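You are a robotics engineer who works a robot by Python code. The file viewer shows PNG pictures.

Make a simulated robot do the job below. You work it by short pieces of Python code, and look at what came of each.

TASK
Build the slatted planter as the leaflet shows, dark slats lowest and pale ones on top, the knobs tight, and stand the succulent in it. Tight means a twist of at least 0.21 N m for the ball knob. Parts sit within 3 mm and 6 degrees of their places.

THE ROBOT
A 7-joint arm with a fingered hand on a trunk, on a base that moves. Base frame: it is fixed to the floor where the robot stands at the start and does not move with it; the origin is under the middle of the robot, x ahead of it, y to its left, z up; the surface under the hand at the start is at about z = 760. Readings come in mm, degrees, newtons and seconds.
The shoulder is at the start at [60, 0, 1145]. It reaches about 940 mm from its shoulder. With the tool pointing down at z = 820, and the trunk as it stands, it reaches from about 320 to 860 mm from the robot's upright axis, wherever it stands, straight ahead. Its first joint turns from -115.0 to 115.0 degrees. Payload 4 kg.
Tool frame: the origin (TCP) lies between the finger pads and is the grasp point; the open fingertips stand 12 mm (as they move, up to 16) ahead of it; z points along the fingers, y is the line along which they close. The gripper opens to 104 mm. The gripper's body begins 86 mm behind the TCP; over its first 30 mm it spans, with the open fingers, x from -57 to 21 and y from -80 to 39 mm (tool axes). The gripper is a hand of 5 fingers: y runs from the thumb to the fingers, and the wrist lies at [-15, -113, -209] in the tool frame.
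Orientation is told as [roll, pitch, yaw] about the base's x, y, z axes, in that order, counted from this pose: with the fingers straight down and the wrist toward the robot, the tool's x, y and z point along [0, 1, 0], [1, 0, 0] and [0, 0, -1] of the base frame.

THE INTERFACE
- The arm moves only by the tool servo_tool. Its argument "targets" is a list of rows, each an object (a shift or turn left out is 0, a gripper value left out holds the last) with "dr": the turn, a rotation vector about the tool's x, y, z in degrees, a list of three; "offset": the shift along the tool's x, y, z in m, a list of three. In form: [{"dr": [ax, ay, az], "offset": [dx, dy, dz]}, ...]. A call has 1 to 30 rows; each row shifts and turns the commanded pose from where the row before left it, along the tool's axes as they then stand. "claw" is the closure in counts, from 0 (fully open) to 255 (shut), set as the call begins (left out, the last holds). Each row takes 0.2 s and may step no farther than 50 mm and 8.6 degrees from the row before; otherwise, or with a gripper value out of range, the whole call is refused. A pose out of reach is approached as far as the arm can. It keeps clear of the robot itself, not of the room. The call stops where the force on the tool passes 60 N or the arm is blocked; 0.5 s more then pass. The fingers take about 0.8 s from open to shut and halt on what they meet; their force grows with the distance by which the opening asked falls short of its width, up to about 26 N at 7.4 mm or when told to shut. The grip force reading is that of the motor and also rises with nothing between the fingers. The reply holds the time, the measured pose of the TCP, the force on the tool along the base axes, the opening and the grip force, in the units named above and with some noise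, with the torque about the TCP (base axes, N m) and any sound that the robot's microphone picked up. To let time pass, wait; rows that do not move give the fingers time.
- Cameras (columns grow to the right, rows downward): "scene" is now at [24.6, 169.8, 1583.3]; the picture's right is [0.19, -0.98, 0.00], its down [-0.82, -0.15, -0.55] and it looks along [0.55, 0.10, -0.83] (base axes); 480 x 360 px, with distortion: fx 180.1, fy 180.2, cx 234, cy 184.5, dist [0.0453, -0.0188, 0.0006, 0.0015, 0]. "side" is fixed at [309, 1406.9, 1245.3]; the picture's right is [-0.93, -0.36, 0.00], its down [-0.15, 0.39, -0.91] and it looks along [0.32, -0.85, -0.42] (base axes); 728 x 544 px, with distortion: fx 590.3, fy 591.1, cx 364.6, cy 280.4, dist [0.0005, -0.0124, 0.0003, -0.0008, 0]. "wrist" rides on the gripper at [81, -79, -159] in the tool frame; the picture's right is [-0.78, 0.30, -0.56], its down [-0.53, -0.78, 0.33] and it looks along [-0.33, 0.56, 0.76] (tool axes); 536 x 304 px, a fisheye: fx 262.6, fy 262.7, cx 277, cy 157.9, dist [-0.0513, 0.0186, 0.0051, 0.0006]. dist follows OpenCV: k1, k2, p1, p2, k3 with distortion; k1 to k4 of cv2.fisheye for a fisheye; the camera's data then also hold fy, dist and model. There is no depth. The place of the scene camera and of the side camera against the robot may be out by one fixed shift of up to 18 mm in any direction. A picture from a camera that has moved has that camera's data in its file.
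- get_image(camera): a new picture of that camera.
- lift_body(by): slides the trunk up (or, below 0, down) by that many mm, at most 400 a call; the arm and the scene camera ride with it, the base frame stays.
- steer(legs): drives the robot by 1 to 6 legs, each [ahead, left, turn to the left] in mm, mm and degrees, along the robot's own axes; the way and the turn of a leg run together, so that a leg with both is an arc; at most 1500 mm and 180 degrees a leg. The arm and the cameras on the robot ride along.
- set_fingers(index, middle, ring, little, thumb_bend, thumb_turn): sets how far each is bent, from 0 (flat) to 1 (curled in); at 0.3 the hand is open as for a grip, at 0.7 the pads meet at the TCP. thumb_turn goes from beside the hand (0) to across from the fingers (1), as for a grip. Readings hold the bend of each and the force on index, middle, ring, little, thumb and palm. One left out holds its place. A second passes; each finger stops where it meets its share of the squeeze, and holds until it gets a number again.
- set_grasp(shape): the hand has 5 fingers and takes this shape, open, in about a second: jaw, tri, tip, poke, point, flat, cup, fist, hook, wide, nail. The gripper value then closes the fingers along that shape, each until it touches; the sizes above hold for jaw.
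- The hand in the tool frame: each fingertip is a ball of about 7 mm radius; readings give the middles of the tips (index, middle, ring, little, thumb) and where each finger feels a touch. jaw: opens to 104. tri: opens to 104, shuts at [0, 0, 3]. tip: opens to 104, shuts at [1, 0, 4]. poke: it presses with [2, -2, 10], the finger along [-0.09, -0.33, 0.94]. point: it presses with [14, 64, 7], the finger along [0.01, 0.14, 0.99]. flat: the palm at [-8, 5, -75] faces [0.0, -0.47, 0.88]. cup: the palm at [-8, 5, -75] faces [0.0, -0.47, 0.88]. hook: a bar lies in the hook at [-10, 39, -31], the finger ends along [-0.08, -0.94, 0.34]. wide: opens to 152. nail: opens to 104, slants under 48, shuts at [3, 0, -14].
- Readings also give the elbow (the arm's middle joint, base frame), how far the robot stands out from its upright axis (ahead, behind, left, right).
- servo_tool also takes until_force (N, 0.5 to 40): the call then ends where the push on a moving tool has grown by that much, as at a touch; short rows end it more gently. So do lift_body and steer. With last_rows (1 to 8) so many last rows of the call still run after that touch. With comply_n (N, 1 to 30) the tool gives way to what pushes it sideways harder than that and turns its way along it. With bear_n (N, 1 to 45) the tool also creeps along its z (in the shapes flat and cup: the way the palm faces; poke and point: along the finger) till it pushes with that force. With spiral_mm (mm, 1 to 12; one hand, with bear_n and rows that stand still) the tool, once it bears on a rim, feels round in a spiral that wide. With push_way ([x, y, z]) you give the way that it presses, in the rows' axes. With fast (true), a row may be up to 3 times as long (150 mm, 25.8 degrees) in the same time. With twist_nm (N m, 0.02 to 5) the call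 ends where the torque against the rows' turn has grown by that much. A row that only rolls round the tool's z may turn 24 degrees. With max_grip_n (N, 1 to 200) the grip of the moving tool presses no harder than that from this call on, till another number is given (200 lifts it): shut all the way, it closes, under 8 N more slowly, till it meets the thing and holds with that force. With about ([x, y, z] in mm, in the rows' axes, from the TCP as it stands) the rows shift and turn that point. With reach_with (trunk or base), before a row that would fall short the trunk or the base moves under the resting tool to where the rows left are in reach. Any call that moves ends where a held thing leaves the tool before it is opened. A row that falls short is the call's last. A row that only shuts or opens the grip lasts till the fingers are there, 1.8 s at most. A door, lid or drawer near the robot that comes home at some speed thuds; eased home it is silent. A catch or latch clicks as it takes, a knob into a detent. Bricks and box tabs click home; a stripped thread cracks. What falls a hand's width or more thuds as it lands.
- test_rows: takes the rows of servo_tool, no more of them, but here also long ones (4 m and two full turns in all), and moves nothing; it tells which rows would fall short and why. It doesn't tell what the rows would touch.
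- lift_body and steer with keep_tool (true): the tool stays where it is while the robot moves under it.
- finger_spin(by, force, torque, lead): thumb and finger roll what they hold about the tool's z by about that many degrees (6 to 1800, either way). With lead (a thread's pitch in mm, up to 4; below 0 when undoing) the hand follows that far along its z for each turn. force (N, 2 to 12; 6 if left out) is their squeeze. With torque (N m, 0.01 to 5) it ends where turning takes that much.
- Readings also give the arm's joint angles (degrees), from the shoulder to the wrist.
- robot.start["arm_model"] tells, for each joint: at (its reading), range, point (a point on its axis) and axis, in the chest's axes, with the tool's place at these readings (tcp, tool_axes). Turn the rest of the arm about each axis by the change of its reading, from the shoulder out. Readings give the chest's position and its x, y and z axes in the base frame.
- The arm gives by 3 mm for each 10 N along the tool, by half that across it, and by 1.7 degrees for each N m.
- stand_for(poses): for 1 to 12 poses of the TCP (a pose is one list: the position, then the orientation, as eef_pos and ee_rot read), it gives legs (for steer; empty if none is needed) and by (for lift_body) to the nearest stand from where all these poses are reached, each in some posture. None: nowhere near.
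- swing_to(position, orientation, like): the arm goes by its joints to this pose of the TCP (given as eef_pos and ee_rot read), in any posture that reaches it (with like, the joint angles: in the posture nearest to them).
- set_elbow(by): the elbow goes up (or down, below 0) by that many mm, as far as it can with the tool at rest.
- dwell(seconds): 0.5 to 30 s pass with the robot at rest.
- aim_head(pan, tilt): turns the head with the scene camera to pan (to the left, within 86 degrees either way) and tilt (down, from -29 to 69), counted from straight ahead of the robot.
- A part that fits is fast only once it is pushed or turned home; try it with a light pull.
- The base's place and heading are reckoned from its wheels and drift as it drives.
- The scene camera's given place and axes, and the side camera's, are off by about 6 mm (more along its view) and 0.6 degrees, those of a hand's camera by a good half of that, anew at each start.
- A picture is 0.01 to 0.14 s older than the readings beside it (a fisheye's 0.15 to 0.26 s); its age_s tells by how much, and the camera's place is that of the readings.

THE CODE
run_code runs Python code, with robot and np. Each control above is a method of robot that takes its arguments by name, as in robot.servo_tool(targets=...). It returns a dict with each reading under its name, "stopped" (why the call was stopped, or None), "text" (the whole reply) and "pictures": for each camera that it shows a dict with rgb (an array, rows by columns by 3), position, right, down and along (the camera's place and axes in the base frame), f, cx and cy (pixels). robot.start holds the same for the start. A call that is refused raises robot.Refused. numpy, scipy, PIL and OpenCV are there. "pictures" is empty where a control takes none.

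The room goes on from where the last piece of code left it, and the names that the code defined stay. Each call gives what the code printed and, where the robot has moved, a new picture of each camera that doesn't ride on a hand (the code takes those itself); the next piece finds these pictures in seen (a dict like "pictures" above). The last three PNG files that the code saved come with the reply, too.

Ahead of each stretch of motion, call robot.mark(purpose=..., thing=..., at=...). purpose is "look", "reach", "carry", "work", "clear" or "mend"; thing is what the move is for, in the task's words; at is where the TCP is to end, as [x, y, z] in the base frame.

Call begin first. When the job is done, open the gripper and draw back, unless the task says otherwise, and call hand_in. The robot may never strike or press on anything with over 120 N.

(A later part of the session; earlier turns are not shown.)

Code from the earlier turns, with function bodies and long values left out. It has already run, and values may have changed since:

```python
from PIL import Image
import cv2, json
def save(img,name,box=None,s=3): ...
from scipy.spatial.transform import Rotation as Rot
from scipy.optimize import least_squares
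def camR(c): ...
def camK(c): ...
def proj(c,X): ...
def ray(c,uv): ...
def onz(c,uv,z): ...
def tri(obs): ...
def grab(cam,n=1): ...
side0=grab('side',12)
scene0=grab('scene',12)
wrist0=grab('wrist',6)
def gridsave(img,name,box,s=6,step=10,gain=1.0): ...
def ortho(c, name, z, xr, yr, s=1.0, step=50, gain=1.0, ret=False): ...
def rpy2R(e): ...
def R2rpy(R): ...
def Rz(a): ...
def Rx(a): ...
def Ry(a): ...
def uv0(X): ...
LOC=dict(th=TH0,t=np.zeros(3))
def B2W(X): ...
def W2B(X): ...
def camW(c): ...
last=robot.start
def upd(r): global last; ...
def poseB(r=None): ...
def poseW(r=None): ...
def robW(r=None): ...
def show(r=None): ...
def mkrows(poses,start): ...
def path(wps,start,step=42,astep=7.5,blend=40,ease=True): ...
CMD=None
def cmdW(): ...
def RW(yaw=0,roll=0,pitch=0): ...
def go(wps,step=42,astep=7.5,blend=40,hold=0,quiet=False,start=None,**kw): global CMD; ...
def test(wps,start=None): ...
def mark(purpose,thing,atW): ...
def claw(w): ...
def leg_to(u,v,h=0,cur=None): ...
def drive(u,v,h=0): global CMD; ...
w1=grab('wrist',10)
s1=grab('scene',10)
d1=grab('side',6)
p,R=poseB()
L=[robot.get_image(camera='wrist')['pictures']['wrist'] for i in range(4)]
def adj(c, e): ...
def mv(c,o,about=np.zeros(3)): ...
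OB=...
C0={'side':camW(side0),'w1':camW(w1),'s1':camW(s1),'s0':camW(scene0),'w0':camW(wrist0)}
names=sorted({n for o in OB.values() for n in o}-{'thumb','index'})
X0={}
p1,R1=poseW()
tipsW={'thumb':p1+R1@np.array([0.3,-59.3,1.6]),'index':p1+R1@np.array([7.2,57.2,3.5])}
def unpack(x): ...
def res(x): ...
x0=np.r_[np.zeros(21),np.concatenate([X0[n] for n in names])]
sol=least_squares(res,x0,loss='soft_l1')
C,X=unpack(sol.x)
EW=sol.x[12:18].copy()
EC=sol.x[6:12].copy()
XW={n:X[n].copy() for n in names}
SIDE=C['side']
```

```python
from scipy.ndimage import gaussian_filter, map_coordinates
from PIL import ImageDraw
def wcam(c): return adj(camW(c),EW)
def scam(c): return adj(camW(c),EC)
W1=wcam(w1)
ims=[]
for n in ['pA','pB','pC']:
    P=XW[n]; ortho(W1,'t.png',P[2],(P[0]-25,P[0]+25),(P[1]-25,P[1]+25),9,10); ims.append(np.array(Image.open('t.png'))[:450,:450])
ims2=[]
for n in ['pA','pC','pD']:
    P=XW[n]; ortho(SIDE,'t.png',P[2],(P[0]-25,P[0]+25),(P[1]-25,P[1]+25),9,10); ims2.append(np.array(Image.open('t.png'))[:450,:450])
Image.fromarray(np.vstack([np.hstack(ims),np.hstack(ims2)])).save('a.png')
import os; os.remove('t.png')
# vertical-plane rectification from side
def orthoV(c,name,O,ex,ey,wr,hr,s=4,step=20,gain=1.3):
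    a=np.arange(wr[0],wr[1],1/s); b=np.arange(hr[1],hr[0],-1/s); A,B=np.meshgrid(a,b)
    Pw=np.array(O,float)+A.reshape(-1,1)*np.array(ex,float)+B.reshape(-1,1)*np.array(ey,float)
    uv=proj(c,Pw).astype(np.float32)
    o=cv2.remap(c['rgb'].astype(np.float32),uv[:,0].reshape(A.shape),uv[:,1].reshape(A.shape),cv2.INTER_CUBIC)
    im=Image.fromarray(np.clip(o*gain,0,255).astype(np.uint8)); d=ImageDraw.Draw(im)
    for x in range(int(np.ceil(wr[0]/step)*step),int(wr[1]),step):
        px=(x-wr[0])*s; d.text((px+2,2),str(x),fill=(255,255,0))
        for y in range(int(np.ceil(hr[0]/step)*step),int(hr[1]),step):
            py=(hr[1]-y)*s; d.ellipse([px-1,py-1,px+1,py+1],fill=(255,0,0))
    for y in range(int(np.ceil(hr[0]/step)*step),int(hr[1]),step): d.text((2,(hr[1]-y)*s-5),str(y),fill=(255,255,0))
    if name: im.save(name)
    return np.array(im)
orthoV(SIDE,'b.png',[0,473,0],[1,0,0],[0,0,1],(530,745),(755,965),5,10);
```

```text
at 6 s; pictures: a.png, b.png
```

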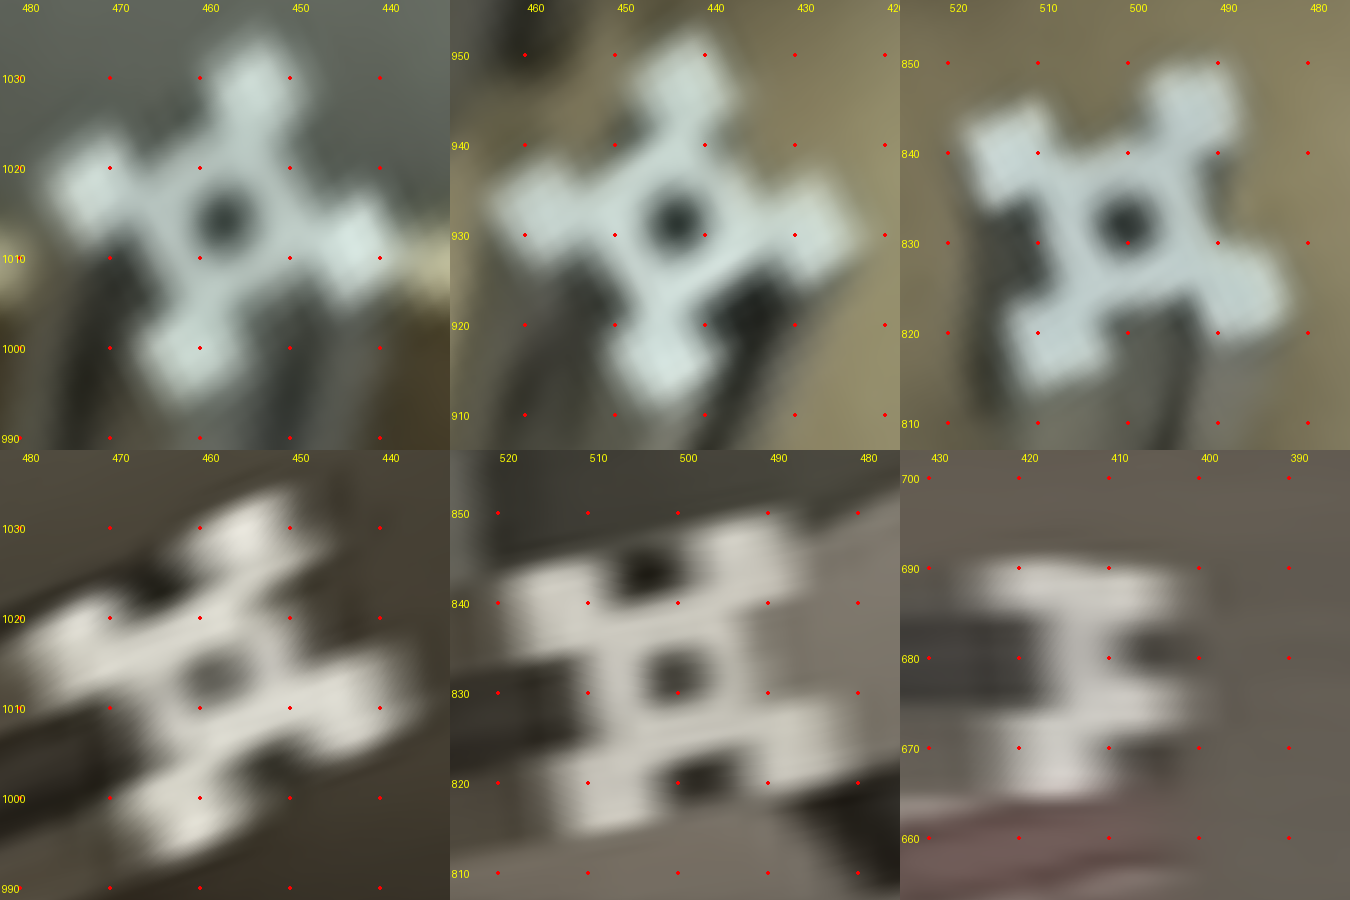

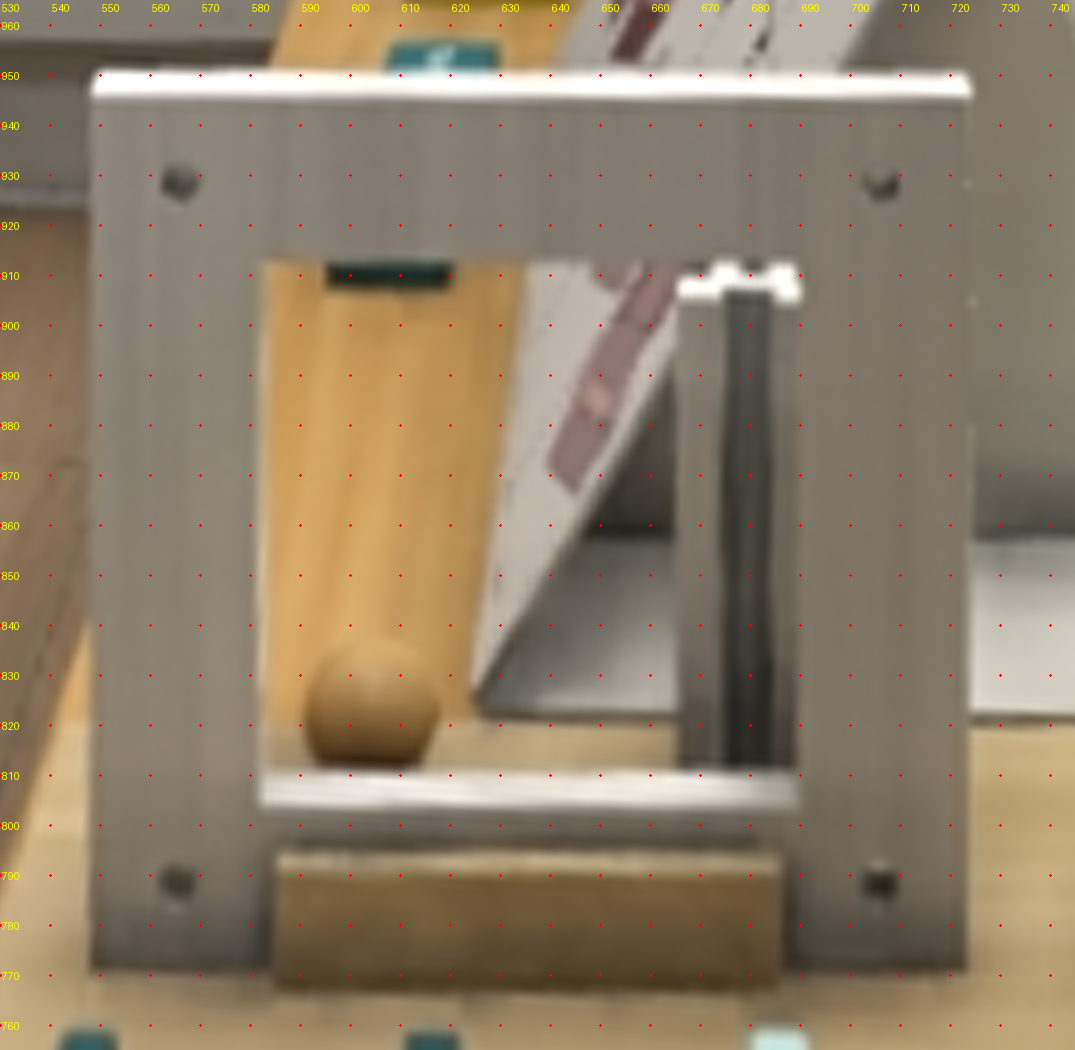

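```python
from scipy.special import erf
def gray(c): return c['rgb']@np.array([0.3,0.5,0.2])
def onplane(c,uv,O,n):
    v=ray(c,uv); t=((np.array(O)-c['position'])@n)/(v@n); return c['position']+v*t[:,None]
def postmask(x,y,a,g,core,hr,e=0.25):
    S=lambda t: 0.5*(1+erf(t/e))
    ax,ay=np.abs(x),np.abs(y)
    m=S(a/2-ax)*S(a/2-ay)
    m=m*(1-S(g/2-ax)*S(ay-core/2))*(1-S(g/2-ay)*S(ax-core/2))*S(np.hypot(x,y)-hr)
    return m
PD=dict(a=30.,g=11.5,core=18.,hr=3.4)
def fit_posttop(c,P,yaw,free=False,maskfn=None,name=None,yscan=False):
    uv=proj(c,P)[0]; sc=c['f']/np.linalg.norm(P-c['position']); h=int(26*sc)+3; ss=3
    u0,v0=int(uv[0])-h,int(uv[1])-h; n=2*h+1
    U,V=np.meshgrid(u0+(np.arange(n*ss)+0.5)/ss-0.5,v0+(np.arange(n*ss)+0.5)/ss-0.5)
    Q=onz(c,np.c_[U.ravel(),V.ravel()],P[2])[:,:2].reshape(n*ss,n*ss,2)
    Up,Vp=np.meshgrid(u0+np.arange(n),v0+np.arange(n))
    I=map_coordinates(gray(c),[Vp,Up],order=0,mode='nearest'); q=Q[1::3,1::3]-P[:2]
    ok=(np.hypot(q[...,0],q[...,1])<24)&(Up>=0)&(Vp>=0)&(Up<c['rgb'].shape[1])&(Vp<c['rgb'].shape[0])
    if maskfn is not None: ok&=maskfn(Up,Vp)
    def model(x):
        d=(Q-x[:2])@Rz(x[2])[:2,:2]; dims=x[4:8] if free else list(PD.values())
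        m=postmask(d[...,0],d[...,1],*dims,e=0.4/sc); m=gaussian_filter(m,abs(x[3])*ss)[1::3,1::3]
        A=np.c_[m[ok],(1-m[ok]),(1-m[ok])*q[ok][:,0],(1-m[ok])*q[ok][:,1]]
        k=np.linalg.lstsq(A,I[ok],rcond=None)[0]; return A@k-I[ok],m
    best=None
    for y0 in ([yaw+d for d in (-30,0,30)] if yscan else [yaw]):
        x0=np.r_[P[:2],y0,0.8]+0.
        if free: x0=np.r_[x0,list(PD.values())]
        s=least_squares(lambda dx:model(x0+dx)[0],np.zeros(len(x0)),loss='soft_l1',f_scale=10,diff_step=None,x_scale=1.0,jac='2-point')
        if best is None or s.cost<best[0]: best=(s.cost,x0+s.x,s.fun)
    return best[1],np.sqrt(np.mean(best[2]**2))
for n,y in [('pA',-30),('pB',-40),('pC',-15)]:
    print(n,fit_posttop(W1,XW[n],y,True))
    print(n,fit_posttop(SIDE,XW[n],y,True))
print(fit_posttop(scam(s1),XW['pD'],0,False,yscan=True),fit_posttop(C['s0'],XW['pD'],0,False,yscan=True),fit_posttop(scam(s1),XW['pC'],0,False,yscan=True))
```

```text
pA (array([1014.31,  457.16,  -58.24,   -0.82,   31.01,   11.38,   17.72,    4.36]), np.float64(11.874442927626449))
pA (array([1013.36,  458.36,  -58.1 ,    0.59,   30.7 ,   10.94,   17.91,    3.4 ]), np.float64(8.459412960154527))
pB (array([931.5 , 443.38, -49.64,   0.68,  30.58,  11.64,  17.83,   4.01]), np.float64(16.132481754373064))
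pB (array([930.63, 444.24, -49.51,   0.58,  30.62,  11.01,  17.82,   3.83]), np.float64(11.201640907878902))
pC (array([832.18, 500.11,  14.35,   0.62,  30.43,  11.68,  17.4 ,   4.12]), np.float64(10.626165137983026))
pC (array([831.84, 500.39,  13.96,   0.52,  30.72,  10.89,  17.85,   3.76]), np.float64(14.216366112712528))
(array([681.02, 406.08,   5.23,   0.18]), np.float64(22.72575515371364)) (array([681.3 , 407.64, -83.59,   0.14]), np.float64(19.51184713027347)) (array([832.14, 499.62,  14.46,   0.34]), np.float64(12.649288516193353))
at 6 s; pictures: none, as the robot has not moved
```

```python
PD.update(a=30.3,g=11.3,core=17.8,hr=3.8)
POST={'C':(832,500.2,14.2),'B':(931.2,443.7,40.4),'A':(1014,457.6,31.8),'D':(680.5,407,6)}
u,v,y=POST['C']
mark('reach','corner post',[u,v,864])
r=upd(robot.set_grasp(shape='tip'))
r=go([([u,v,960],RW(y)),([u,v,912],RW(y))],claw=claw(48))
print(r['fingertips'],r['joint angles'])
w2=grab('wrist',6); d2=grab('side',4); r2=last
gridsave(w2['rgb'],'a.png',(0,0,536,304),2.9,20,1.1)
gridsave(d2['rgb'],'b.png',(220,150,400,360),5.5,10,1.4)
p,R=poseB(); print(R.T@(w2['position']-p))
```

```text
t 9.6 W [834.14 499.72 911.8 ] [-0.1 -0.1 14.1] F [-0.17 -0.58 -0.9 ] T [0.02 0.   0.04] w 46.5 g 0.1 ff [0.0, 0.1, 0.1, 0.1, 0.1, 0.0] STOP None
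    ["joints allow a turn about the tool's z of: [190.0, -180.0]"]
[[0.2, 30.3, 4.0], [-9.2, -4.3, -47.2], [-25.6, -6.8, -55.3], [-36.4, -7.5, -60.9], [-0.7, -32.0, 2.7]] [-2.9, 42.7, 6.9, 100.7, 20.5, -0.1, -28.4]
[  81.27  -79.82 -159.48]
at 10 s; pictures: scene, side, a.png, b.png
```

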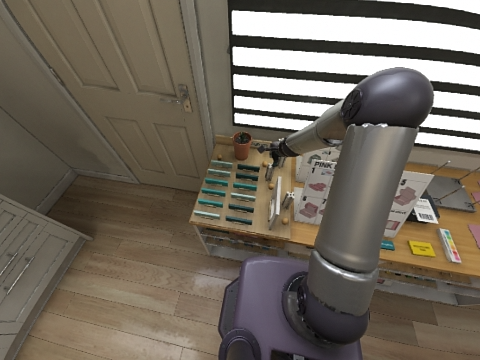

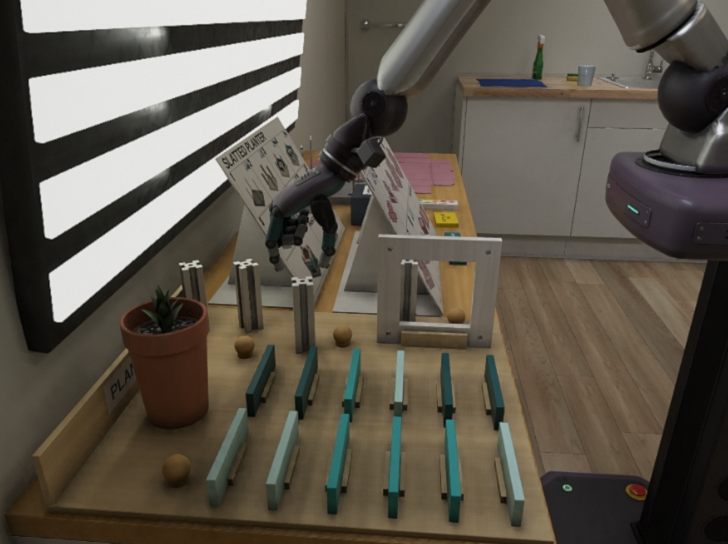

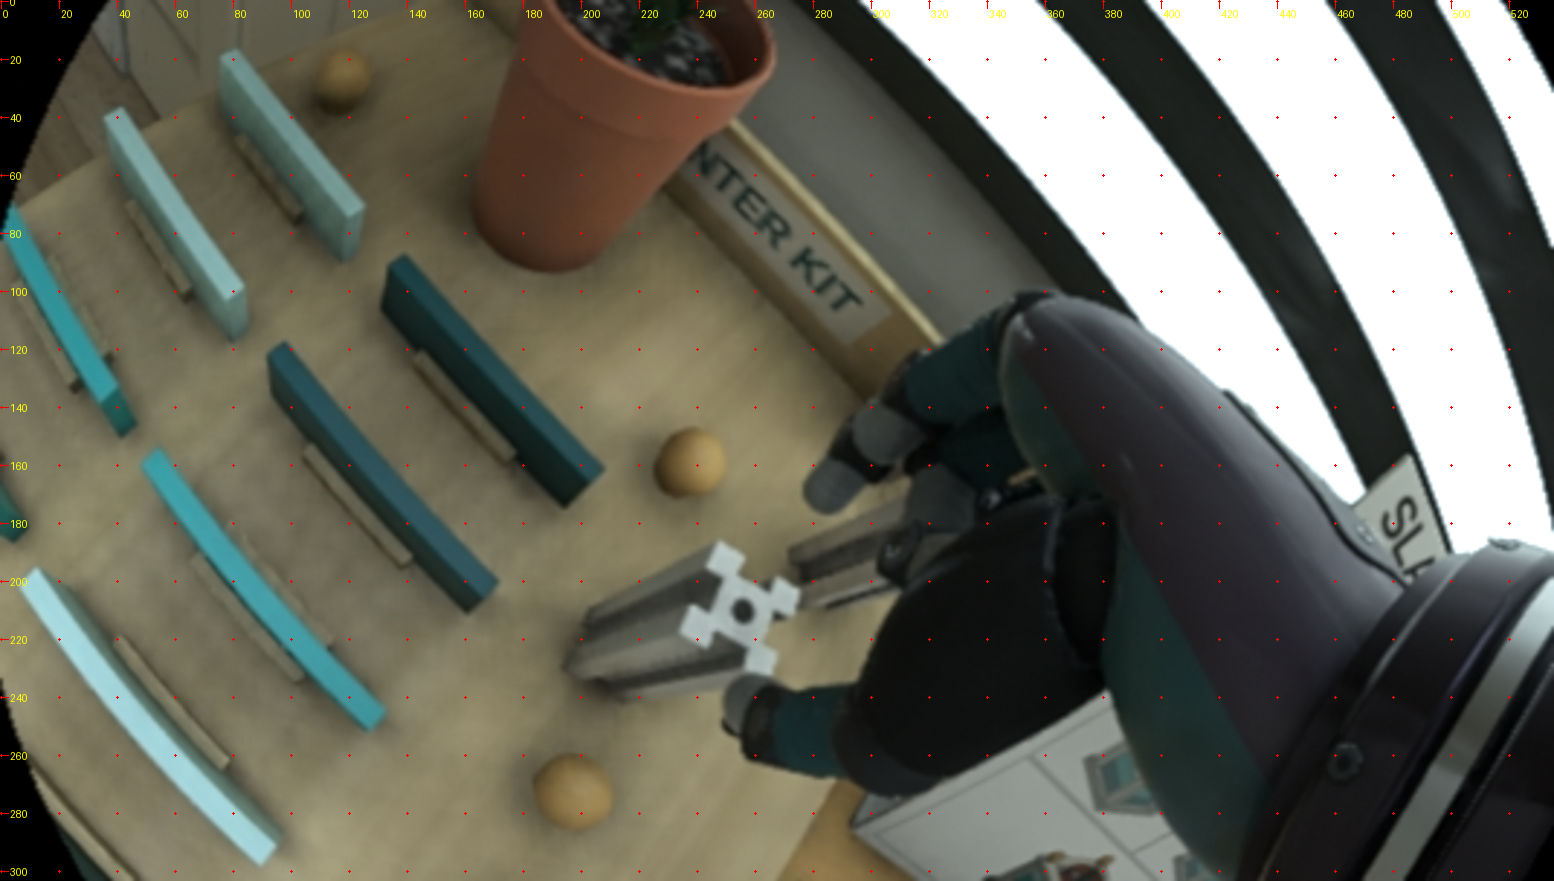

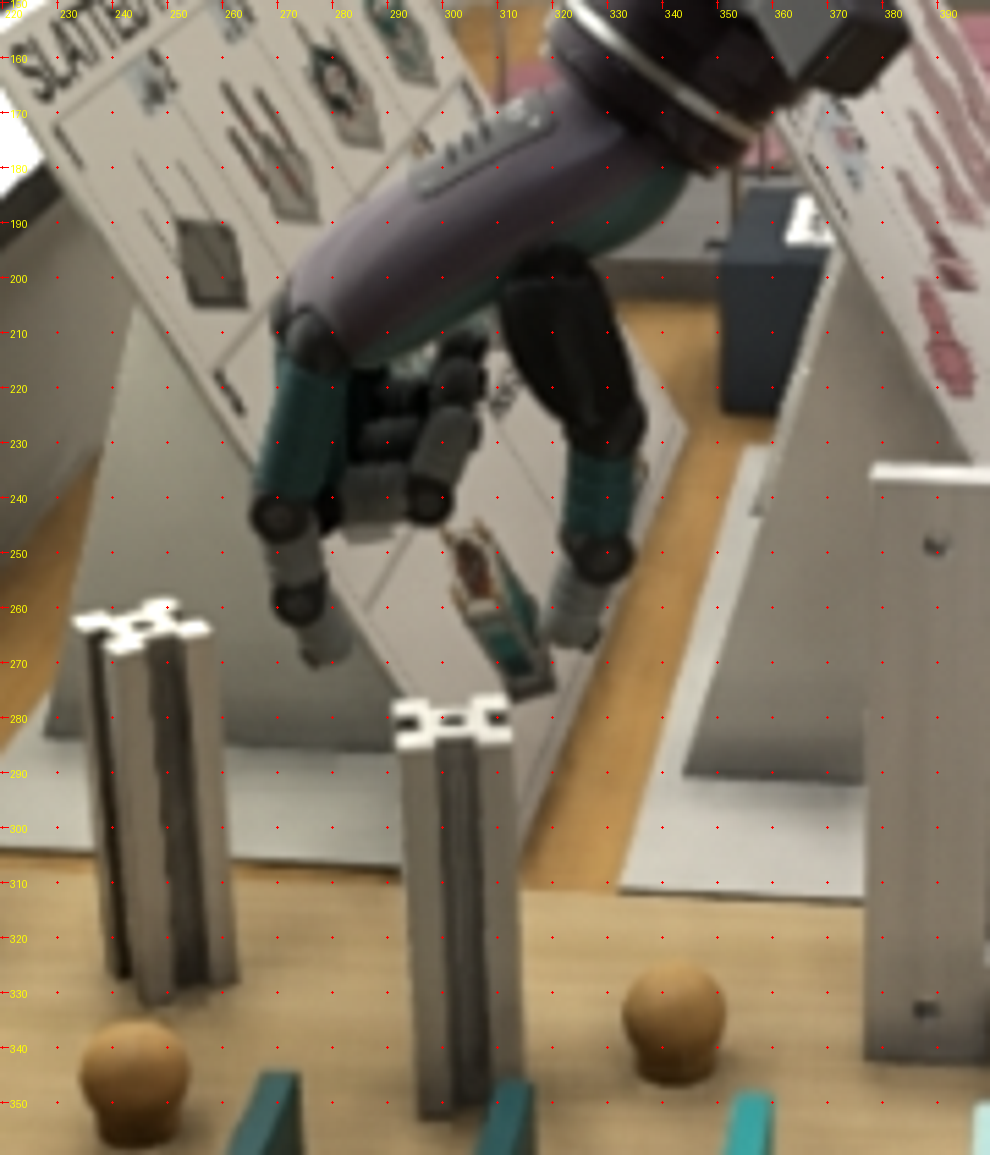

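```python
def overlay(c,name,segs=(),pts=(),box=None,s=5,gain=1.15,circles=(),grid=20):
    box=box or (0,0,c['rgb'].shape[1],c['rgb'].shape[0]); box=tuple(int(b) for b in box)
    im=Image.fromarray(np.clip(c['rgb']*gain,0,255).astype(np.uint8)).crop(box); im=im.resize((int(im.width*s),int(im.height*s)),Image.BICUBIC); d=ImageDraw.Draw(im)
    T=lambda uv:(np.asarray(uv)-np.array(box[:2])+0.5)*s
    for sg in segs:
        A,B=np.array(sg[0]),np.array(sg[1]); q=T(proj(c,A+(B-A)*np.linspace(0,1,12)[:,None])); d.line([tuple(a) for a in q],fill=(255,40,40),width=1)
    for p in pts:
        q=T(p if len(p)==2 else proj(c,p)[0]); d.ellipse([q[0]-1.2,q[1]-1.2,q[0]+1.2,q[1]+1.2],fill=(0,255,0))
    for P,r in circles:
        v=P-c['position']; v/=np.linalg.norm(v); a=np.cross(v,[0,0,1.]); a/=np.linalg.norm(a); b=np.cross(v,a); t=np.linspace(0,2*np.pi,40)[:,None]
        d.line([tuple(a) for a in T(proj(c,P+r*(np.cos(t)*a+np.sin(t)*b)))],fill=(255,40,40))
    if grid:
        for u in range(-(-box[0]//grid)*grid,box[2],grid): x=T([u,0])[0]; d.line([(x,0),(x,8)],fill=(255,255,0)); d.text((x+2,8),str(u),fill=(255,255,0))
        for v in range(-(-box[1]//grid)*grid,box[3],grid): y=T([0,v])[1]; d.line([(0,y),(8,y)],fill=(255,255,0)); d.text((10,y-5),str(v),fill=(255,255,0))
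    if name: im.save(name)
    return np.array(im)
def boxsegs(P,R,dims,cam=None):
    h=np.array(dims)/2; out=[]
    for ax in range(3):
        b,c_=[k for k in range(3) if k!=ax]
        for sb in(-1,1):
            for sc in(-1,1):
                m=np.zeros(3); m[b]=sb*h[b]; m[c_]=sc*h[c_]; e=np.zeros(3); e[ax]=h[ax]
                if cam is not None:
                    v=R.T@(cam['position']-P)-m
                    if v[b]*sb<=0 and v[c_]*sc<=0: continue
                out.append((P+R@(m-e),P+R@(m+e)))
    return out
MC=camR(w2)@poseB()[1]
print(camR(w2)@poseB()[1],camR(w1)@rpy2R([0,0.1,16.2]),camR(wrist0)@rpy2R([-0.1,0.1,0]),sep='\n')
MC=Rot.from_matrix([camR(w2)@poseB()[1],camR(w1)@rpy2R([0,0.1,16.2]),camR(wrist0)@rpy2R([-0.1,0.1,0])]).mean().as_matrix()
OC=np.array([81.1,-79.1,-159.3])
def handW(c):
    d=camW(c); R=camR(d).T@MC; U,_,Vt=np.linalg.svd(R); R=U@Vt; return d['position']-R@OC,R
W2=wcam(w2); p,R=handW(w2); print(p,R2rpy(R))
tips=[p+R@np.array(t) for t in r2['fingertips']]
segs=[]
for i in range(6):
    for v in (612,762): segs+=boxsegs(np.array([560.8+61.9*i,v,788.2]),np.eye(3),(10,120,36.4),W2)
overlay(W2,'a.png',segs,[XW['pC']],(0,0,320,304),4.2,circles=[(tips[0],7),(tips[4],7)]+[(XW[k],13.5) for k in('k2','k3','k4')])
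overlay(W2,'b.png',[],[XW['pC']],(220,140,320,270),9,circles=[(tips[0],7),(tips[4],7)],grid=10,gain=1.5)
sd=dict(SIDE); sd['rgb']=d2['rgb']
overlay(sd,'c.png',[],[XW['pC']],(260,230,345,300),12,circles=[(tips[0],7),(tips[4],7)],grid=10,gain=1.5)
print(fit_posttop(W2,XW['pC'],14))
```

```text
[[-0.78  0.3  -0.56]
 [-0.54 -0.78  0.33]
 [-0.33  0.55  0.76]]
[[-0.77  0.3  -0.56]
 [-0.53 -0.78  0.33]
 [-0.34  0.55  0.76]]
[[-0.78  0.3  -0.56]
 [-0.54 -0.78  0.33]
 [-0.33  0.56  0.76]]
[833.19 499.97 911.76] [-0.01 -0.03 14.14]
(array([832.21, 499.85,  14.13,   0.69]), np.float64(19.702309909847042))
at 10 s; pictures: a.png, b.png, c.png
```

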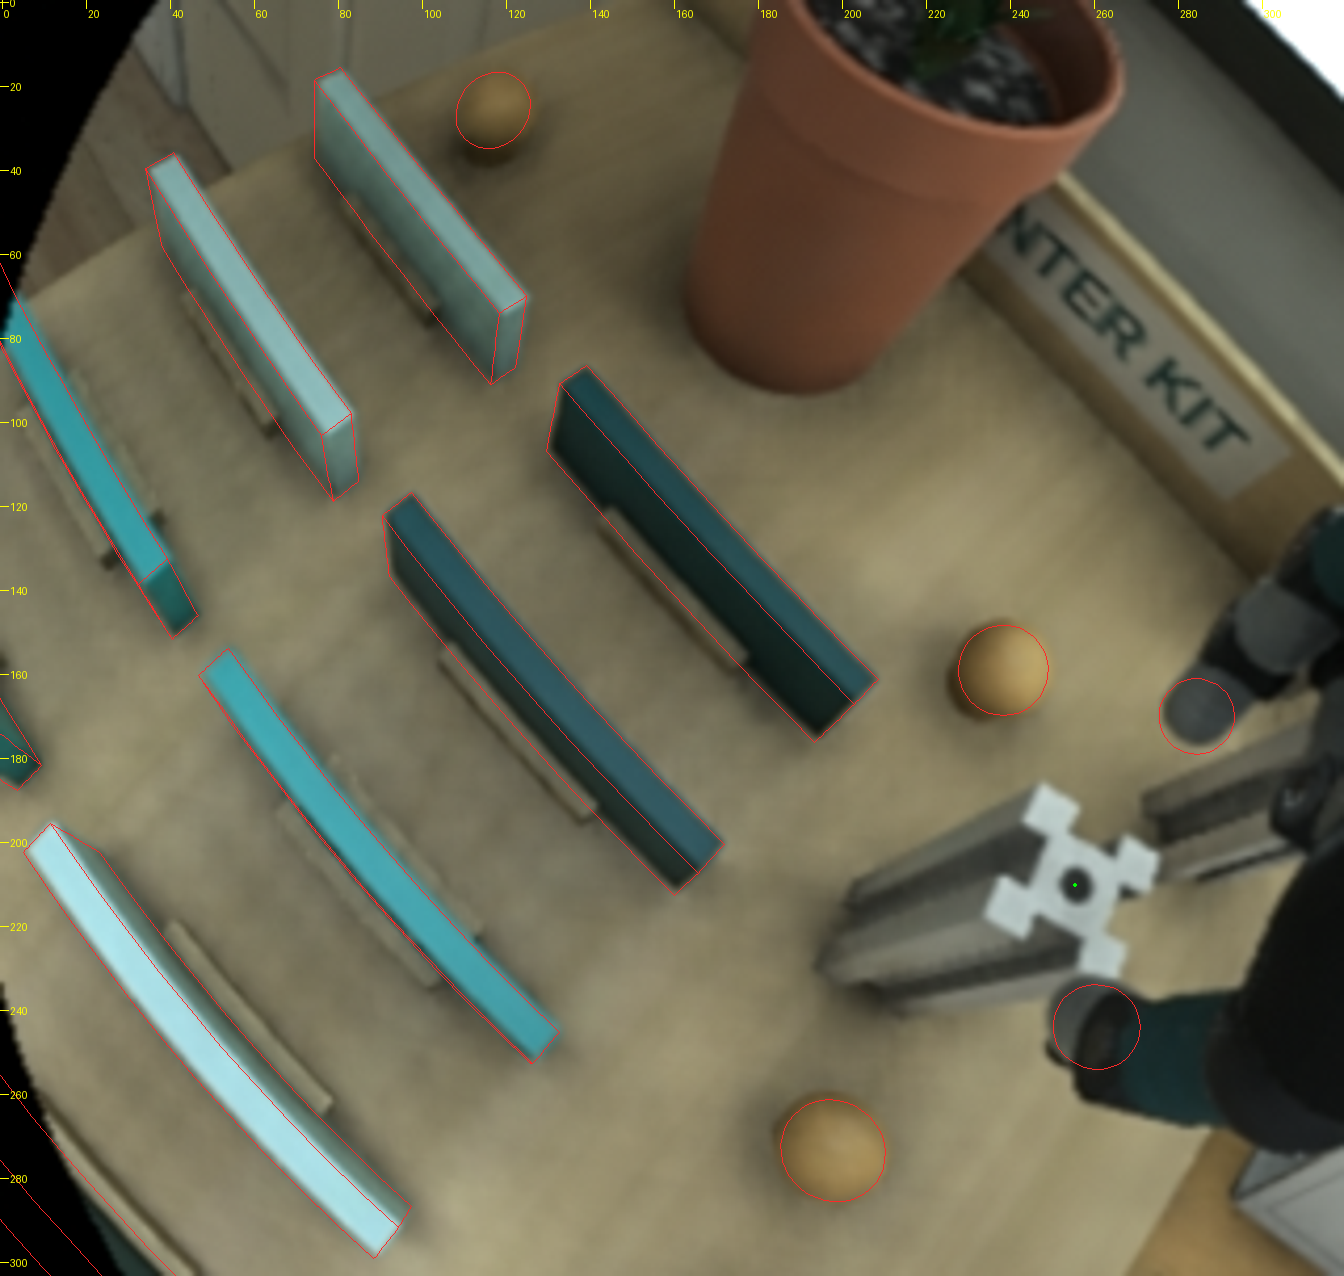

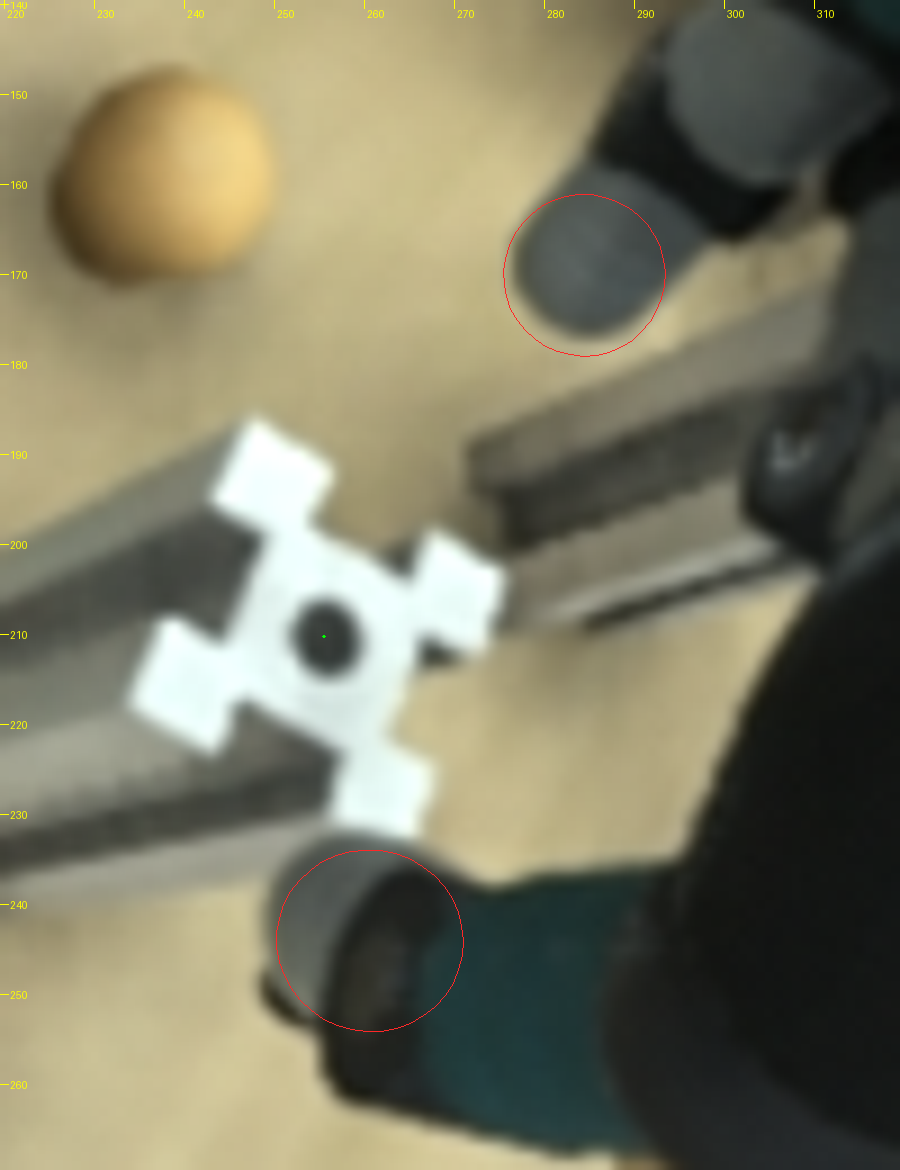

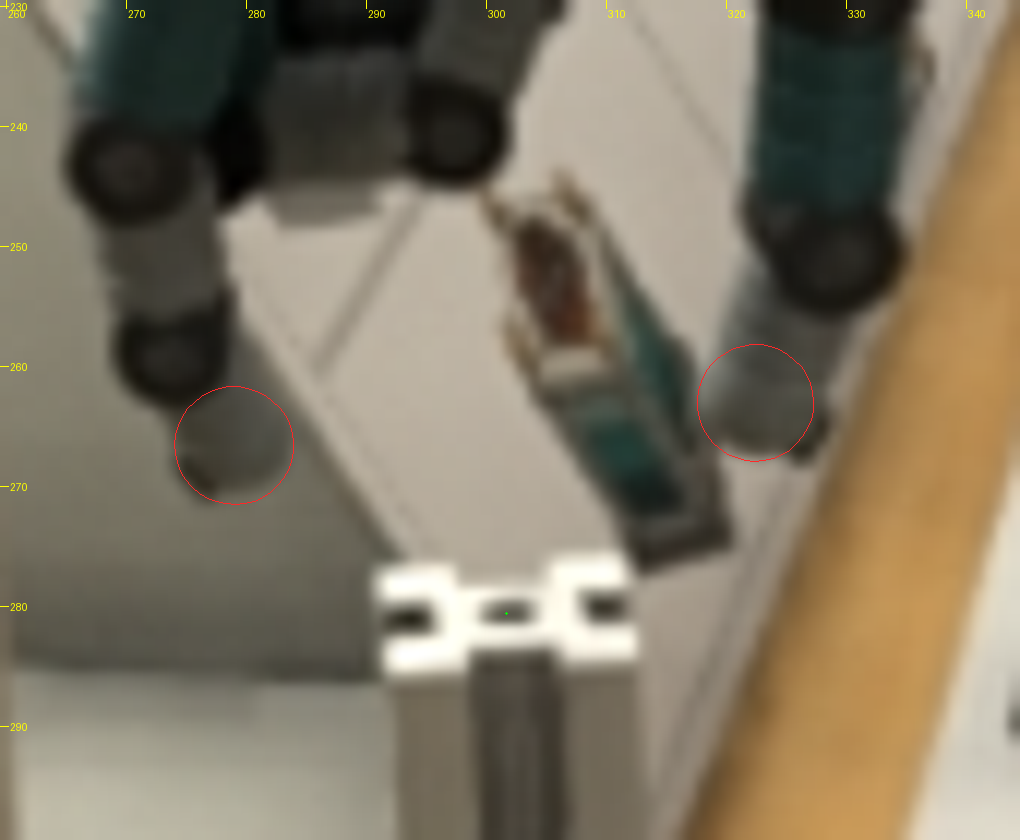

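```python
def look(n=4):
    global CMD
    c=grab('wrist',n); p,R=handW(c); CMD=(W2B(p),Rz(LOC['th'])@R); return c
w=look(1)
r=go([([832.2,499.9,867],RW(14.2))],step=25)
def grip(w,n=2,**kw):
    r=upd(robot.servo_tool(targets=[{'offset':[0,0,0]}]*n,claw=(255 if w is None else claw(w)),**kw)); show(r); return r
r=grip(None,1,max_grip_n=18)
print(r['fingertips'],r['text'])
w3=look(4); p,R=handW(w3); print(p,R2rpy(R))
overlay(wcam(w3),'a.png',[],[XW['pC']],(170,130,340,270),7,grid=10,gain=1.3);
```

```text
t 10.6 W [832.38 500.13 868.1 ] [-0.1 -0.1 14.2] F [ 0.33  0.42 -0.4 ] T [ 0.01 -0.02 -0.01] w 46.5 g 0.1 ff [0.0, 0.0, 0.1, 0.0, 0.0, 0.1] STOP None
    ["joints allow a turn about the tool's z of: [190.0, -180.0]"]
t 12.3 W [832.26 500.06 867.6 ] [-0.1 -0.1 14.1] F [-0.3  -0.33 -0.4 ] T [-0.02 -0.   -0.01] w 17.1 g 18.2 ff [16.4, 0.0, 0.0, 0.0, 16.8, 0.0] STOP None
    ['mean force: [0.31, -0.05, 0.02]', 'touch: [[0.9, 6.8, 3.8], -, -, -, [0.2, -12.9, 2.3]]', "joints allow a turn about the tool's z of: [190.0, -180.0]"]
[[0.8, 10.2, 3.1], [-9.7, -4.4, -50.0], [-25.6, -6.3, -58.2], [-36.6, -7.9, -63.3], [0.6, -16.4, 1.8]] time_s: 12.3
eef_pos: [659.7, 712.4, 867.6]
ee_rot: [-0.1, -0.1, 30.3]
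wrist_force: [-0.2, -0.4, -0.4]
mean force: [0.31, -0.05, 0.02]
ft_torque: [-0.02, -0.01, -0.01]
width: 17.1
grasp_force: 18.2
shape: tip
bend: [0.68, 0.95, 0.97, 0.98, 0.62, 1.0]
finger forces: [16.4, 0.0, 0.0, 0.0, 16.8, 0.0]
fingertips: [[0.8, 10.2, 3.1], [-9.7, -4.4, -50.0], [-25.6, -6.3, -58.2], [-36.6, -7.9, -63.3], [0.6, -16.4, 1.8]]
touch: [[0.9, 6.8, 3.8], -, -, -, [0.2, -12.9, 2.3]]
joint angles: [-0.4, 49.2, 10.1, 99.9, 18.6, -5.7, -29.0]
elbow: [417.1, 534.0, 1374.9]
joints allow a turn about the tool's z of: [190.0, -180.0]
trunk travel left (down, up): [-725.0, 265.0]
robot x, y, heading: [104.3, 443.0, 16.5]
stands out: [655.0, 276.0, 276.0, 276.0]
chest position: [106.1, 442.0, 1144.5]
chest axes: [[0.961, 0.2766, -0.0019], [-0.2766, 0.961, -0.0008], [0.0016, 0.0013, 1.0]]
head pan, tilt: [10.7, 56.2]
[831.95 499.98 866.92] [-0.02  0.01 14.1 ]
at 12 s; pictures: scene, side, a.png
```

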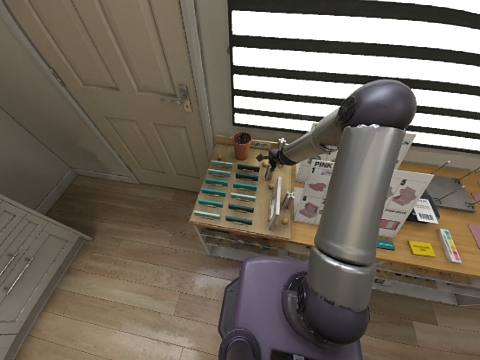

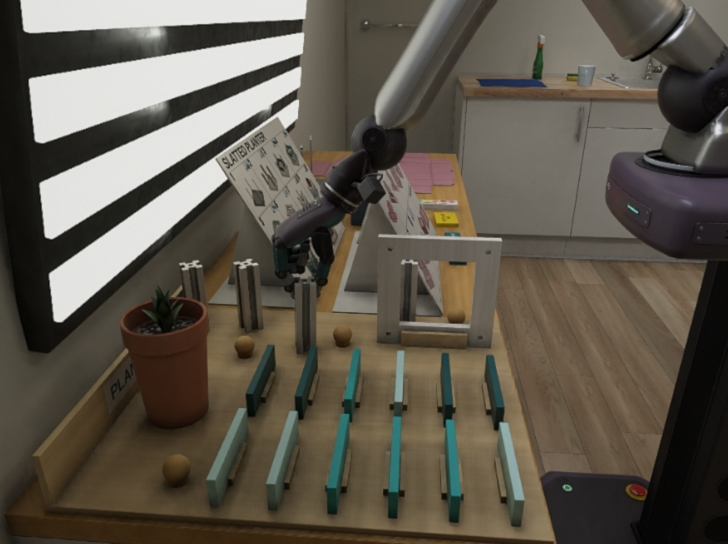

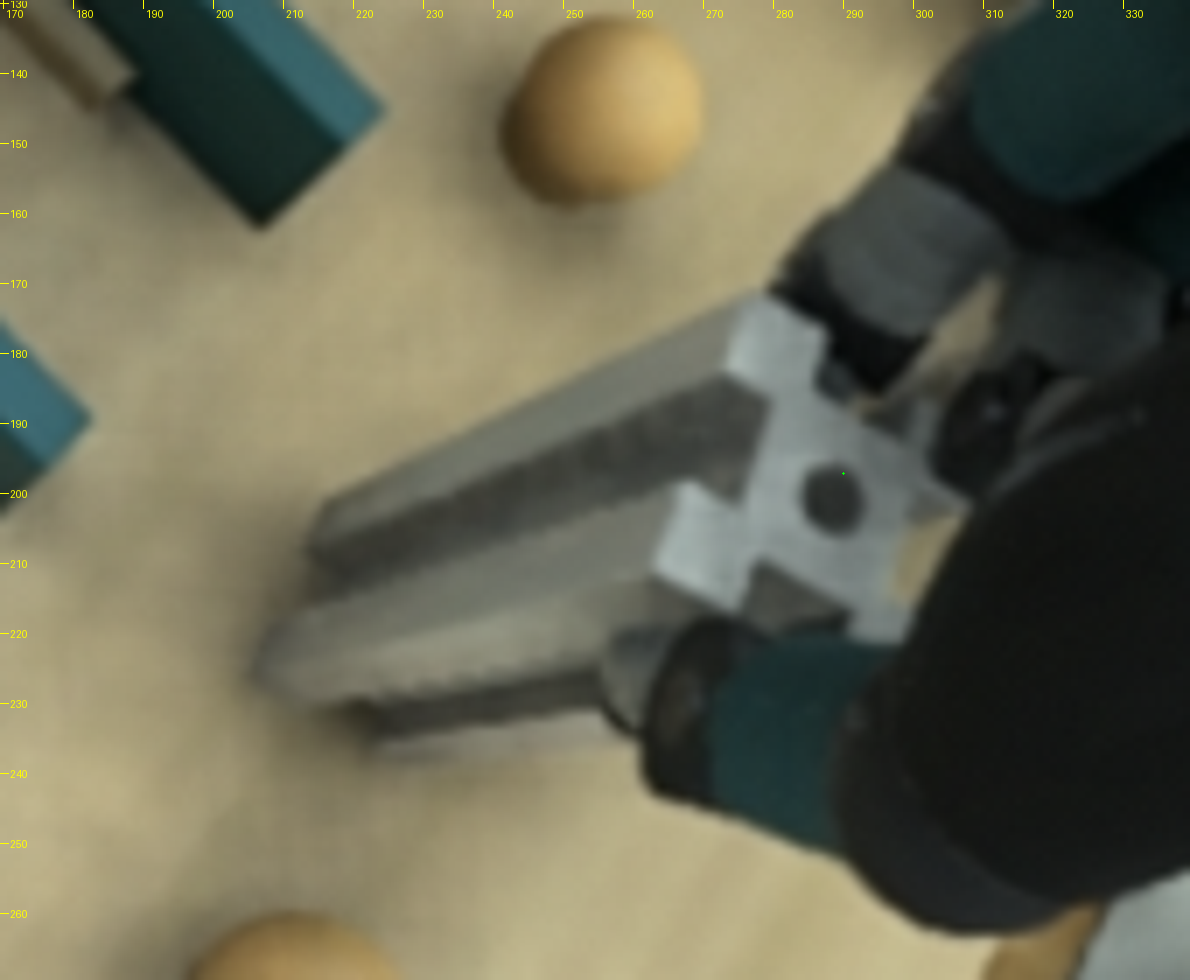

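```python
from matplotlib.path import Path as MPath
```

```text
Traceback (most recent call last):
  File "code16", line 2, in <module>
    from matplotlib.path import Path as MPath
ModuleNotFoundError: No module named 'matplotlib'
at 12 s; pictures: none, as the robot has not moved
```

```python
def prism(poly,z0,z1):
    n=len(poly); S=[]
    for i in range(n):
        a,b=poly[i],poly[(i+1)%n]
        S+=[([*a,z1],[*b,z1]),([*a,z0],[*b,z0]),([*a,z0],[*a,z1])]
    return S
def post_model(a=30.2,g=11.3,core=17.8,H=114.):
    h,q,k=a/2,g/2,core/2; poly=[]
    for i in range(4):
        Q=Rz(90*i)[:2,:2]
        poly+=[Q@np.array(p) for p in [(h,-h),(h,-q),(k,-q),(k,q),(h,q)]]
    S=prism(poly,-H,0)   # origin at the top centre
    t=np.linspace(0,2*np.pi,13); S+=[([3.7*np.cos(t[i]),3.7*np.sin(t[i]),0],[3.7*np.cos(t[i+1]),3.7*np.sin(t[i+1]),0]) for i in range(12)]
    B=[([-k,-k,-H],[k,k,0])]+[([min(sx*q,sx*h),min(sy*q,sy*h),-H],[max(sx*q,sx*h),max(sy*q,sy*h),0]) for sx in(-1,1) for sy in(-1,1)]
    return dict(S=np.array(S,float),B=np.array(B,float))
def box_model(d):
    h=np.array(d,float)/2; return dict(S=np.array(boxsegs(np.zeros(3),np.eye(3),d)),B=np.array([(-h,h)]))
def hidden(Pl,cl,B,eps=0.15):
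    hid=np.zeros(len(Pl),bool); D=cl-Pl; D=np.where(np.abs(D)<1e-9,1e-9,D)
    for lo,hi in B:
        t1=(lo+eps-Pl)/D; t2=(hi-eps-Pl)/D
        tn=np.minimum(t1,t2).max(1); tf=np.maximum(t1,t2).min(1); hid|=(tn<tf)&(tf>0)&(tn<1)
    return hid
def samples(c,M,P,R,sp=1.5,occ=(),mask=None,margin=1.2):
    sc=c['f']/np.linalg.norm(P-c['position']); pts=[];dirs=[];ids=[]
    for i,(A,B) in enumerate(M['S']):
        L=np.linalg.norm(B-A); l=np.linalg.norm(np.diff(proj(c,np.array([A,B])@R.T+P),axis=0))
        n=max(1,int((l-2*margin)/sp)); m=min(margin/max(l,1e-6),0.5); t=m+(1-2*m)*(np.arange(n)+0.5)/n
        pts.append(A+(B-A)*t[:,None]); dirs.append(np.tile((B-A)/L,(n,1))); ids+=[i]*n
    pts=np.vstack(pts);dirs=np.vstack(dirs); ids=np.array(ids)
    ok=~hidden(pts,R.T@(c['position']-P),M['B']); Pw=pts@R.T+P
    for M2,P2,R2 in occ: ok&=~hidden((Pw-P2)@R2,R2.T@(c['position']-P2),M2['B'],eps=-0.3)
    uv=proj(c,Pw); Hh,Ww=c['rgb'].shape[:2]
    ok&=(uv[:,0]>3)&(uv[:,0]<Ww-4)&(uv[:,1]>3)&(uv[:,1]<Hh-4)
    if c['model']=='fisheye': ok&=np.hypot(uv[:,0]-c['cx'],uv[:,1]-c['cy'])<280
    if mask is not None:
        iu=np.clip(np.round(uv).astype(int),0,[Ww-1,Hh-1]); ok&=~mask[iu[:,1],iu[:,0]]
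    return pts[ok],dirs[ok],ids[ok]
def search(c,uv,nr,rng,ids=None,thr=3.):
    if 'sm' not in c: c['sm']=[gaussian_filter(c['rgb'][...,k].astype(float),0.45) for k in range(3)]
    s=np.arange(-rng-0.75,rng+0.76,0.25); tg=np.c_[-nr[:,1],nr[:,0]]; prof=0
    for o in(-0.8,0,0.8):
        Q=uv[:,None,:]+nr[:,None,:]*s[None,:,None]+tg[:,None,:]*o
        prof=prof+np.stack([map_coordinates(ch,[Q[...,1],Q[...,0]],order=1,mode='nearest') for ch in c['sm']],-1)/3
    G=np.linalg.norm(prof[:,4:]-prof[:,:-4],axis=2)/np.sqrt(3); ss=s[2:-2]
    pk=(G[:,1:-1]>=G[:,:-2])&(G[:,1:-1]>G[:,2:])
    sc=np.where(pk,np.sqrt(G[:,1:-1])*np.exp(-0.5*(ss[1:-1]/(0.7*rng))**2),0)*(G[:,1:-1]>thr); j=sc.argmax(1)+1; i=np.arange(len(uv))
    # centroid of the peak
    jj=np.clip(j[:,None]+np.arange(-4,5),0,G.shape[1]-1); g=G[i[:,None],jj]; wt=np.maximum(g-0.6*G[i,j][:,None],0)
    d=(wt*ss[jj]).sum(1)/np.maximum(wt.sum(1),1e-9)
    return d,np.where(sc.max(1)>0,np.minimum(G[i,j]/12,1.0),0)
def posefrom(P,R,x): return P+x[:3],Rot.from_rotvec(x[3:6],degrees=True).as_matrix()@R
def fit(views,M,P,R,sig=(5,5,5,3,3,3),rngs=(4,3,2,1.5,1.2),occ=(),verbose=True,thr=3.):
    P=np.array(P,float); sig=np.array(sig,float); x=np.zeros(6)
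    for rng in rngs:
        Pc,Rc=posefrom(P,R,x); data=[]
        for c,mask in views:
            pts,dirs,ids=samples(c,M,Pc,Rc,occ=occ,mask=mask)
            if not len(pts): continue
            uv=proj(c,pts@Rc.T+Pc); t=proj(c,(pts+0.1*dirs)@Rc.T+Pc)-uv; t/=np.linalg.norm(t,axis=1,keepdims=True); nr=np.c_[-t[:,1],t[:,0]]
            d,w=search(c,uv,nr,rng,thr=thr); k=w>0; data.append((c,pts[k],(uv+nr*d[:,None])[k],nr[k],w[k]))
        def f(x,raw=False):
            Pc,Rc=posefrom(P,R,x); r=[((proj(c,p@Rc.T+Pc)-q)*n).sum(1) for c,p,q,n,w in data]; r=np.concatenate(r)
            if raw: return r
            sc=0.25*rng if rng>1.5 else 0.35
            return np.r_[np.sign(r)*sc*np.sqrt(np.log1p((r/sc)**2))*np.concatenate([d[4] for d in data])/0.6,x/sig]
        s=least_squares(f,x,x_scale=np.minimum(sig,1)); x=s.x
    r=f(x,True); cov=np.linalg.inv(s.jac.T@s.jac)
    if verbose: print('  fit n',len(r),'med|r|',np.median(np.abs(r)).round(2),'dx',x,'sd',np.sqrt(np.diag(cov)))
    global FITPTS; FITPTS=[d[2] for d in data]
    return posefrom(P,R,x)
def draw(c,items,name=None,box=None,s=6,mask=None,gain=1.25,extra=(),pad=18):
    allp=[]
    for k,(M,P,R) in enumerate(items):
        pts,_,_=samples(c,M,P,R,sp=0.9,occ=[it for j,it in enumerate(items) if j!=k],mask=mask,margin=0)
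        if len(pts): allp.append(proj(c,pts@R.T+P))
    allp=np.vstack(allp)
    if box is None:
        lo=np.maximum(allp.min(0)-pad,0); hi=np.minimum(allp.max(0)+pad,c['rgb'].shape[1::-1]); box=(*lo.astype(int),*hi.astype(int)); s=min(s,1400/(box[2]-box[0]),1100/(box[3]-box[1]))
    im=Image.fromarray(overlay(c,None,[],extra,box,s,gain,grid=10 if s>=5 else 20)); d=ImageDraw.Draw(im)
    for q in (allp-np.array(box[:2])+0.5)*s: d.rectangle([q[0]-0.6,q[1]-0.6,q[0]+0.4,q[1]+0.4],fill=(255,30,30))
    if name: im.save(name)
    return np.array(im)
def polymask(polys,shape=(304,536)):
    m=np.zeros(shape,np.uint8)
    for p in polys: cv2.fillPoly(m,[np.array(p,np.int32)],1)
    return m>0
def eul(R): return Rot.from_matrix(R).as_euler('xyz',degrees=True)
def hcat(ims,name):
    h=max(i.shape[0] for i in ims); Image.fromarray(np.hstack([np.pad(i,((0,h-i.shape[0]),(0,4),(0,0))) for i in ims])).save(name)
MPOST=post_model()
HM_POST=polymask([[(252,215),(275,215),(296,218),(303,200),(300,188),(283,168),(300,130),(345,95),(536,95),(536,304),(290,304),(255,250)]])
def sidecam(n=4):
    d={k:v for k,v in SIDE.items() if k!='sm'}; d['rgb']=grab('side',n)['rgb']; return d
W3=wcam(w3); d3=sidecam()
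print('before'); P,R=fit([(W2,None)],MPOST,[832,500,884],Rz(14.2)); print(P,eul(R))
SIDE['rgb']=side0['rgb']
P,R=fit([(SIDE,None)],MPOST,[832,500,884],Rz(14.2),rngs=(2,1.5,1.2)); print(P,eul(R))
print('after')
P,R=fit([(W3,HM_POST)],MPOST,[829,499.5,884],Rz(14.2)); print(P,eul(R))
P2,R2=fit([(d3,None)],MPOST,P,R,rngs=(2,1.5,1.2)); print(P2,eul(R2))
hcat([draw(W3,[(MPOST,P,R)],s=7,mask=HM_POST),draw(d3,[(MPOST,P2,R2)],s=7)],'a.png')
```

```text
before
  fit n 330 med|r| 0.15 dx [ 1.79 -1.1  -3.42 -0.02  0.1  -0.65] sd [0.32 0.2  0.62 0.15 0.23 0.28]
[833.79 498.9  880.58] [ 0.    0.1  13.55]
  fit n 433 med|r| 0.12 dx [ 0.34 -4.29 -2.21 -0.46  0.07 -1.75] sd [0.63 2.99 1.41 0.64 0.17 0.31]
[832.34 495.71 881.79] [-0.43  0.18 12.45]
after
  fit n 342 med|r| 0.15 dx [ 0.59  0.11 -0.96  0.26 -1.43  1.16] sd [0.37 0.2  0.56 0.14 0.22 0.29]
[829.59 499.61 883.04] [-0.12 -1.44 15.36]
  fit n 394 med|r| 0.23 dx [-2.87  4.76  3.07 -0.67 -0.43 -2.29] sd [0.7  3.36 1.57 0.91 0.22 0.37]
[826.72 504.37 886.11] [-0.87 -1.69 13.1 ]
at 12 s; pictures: a.png
```

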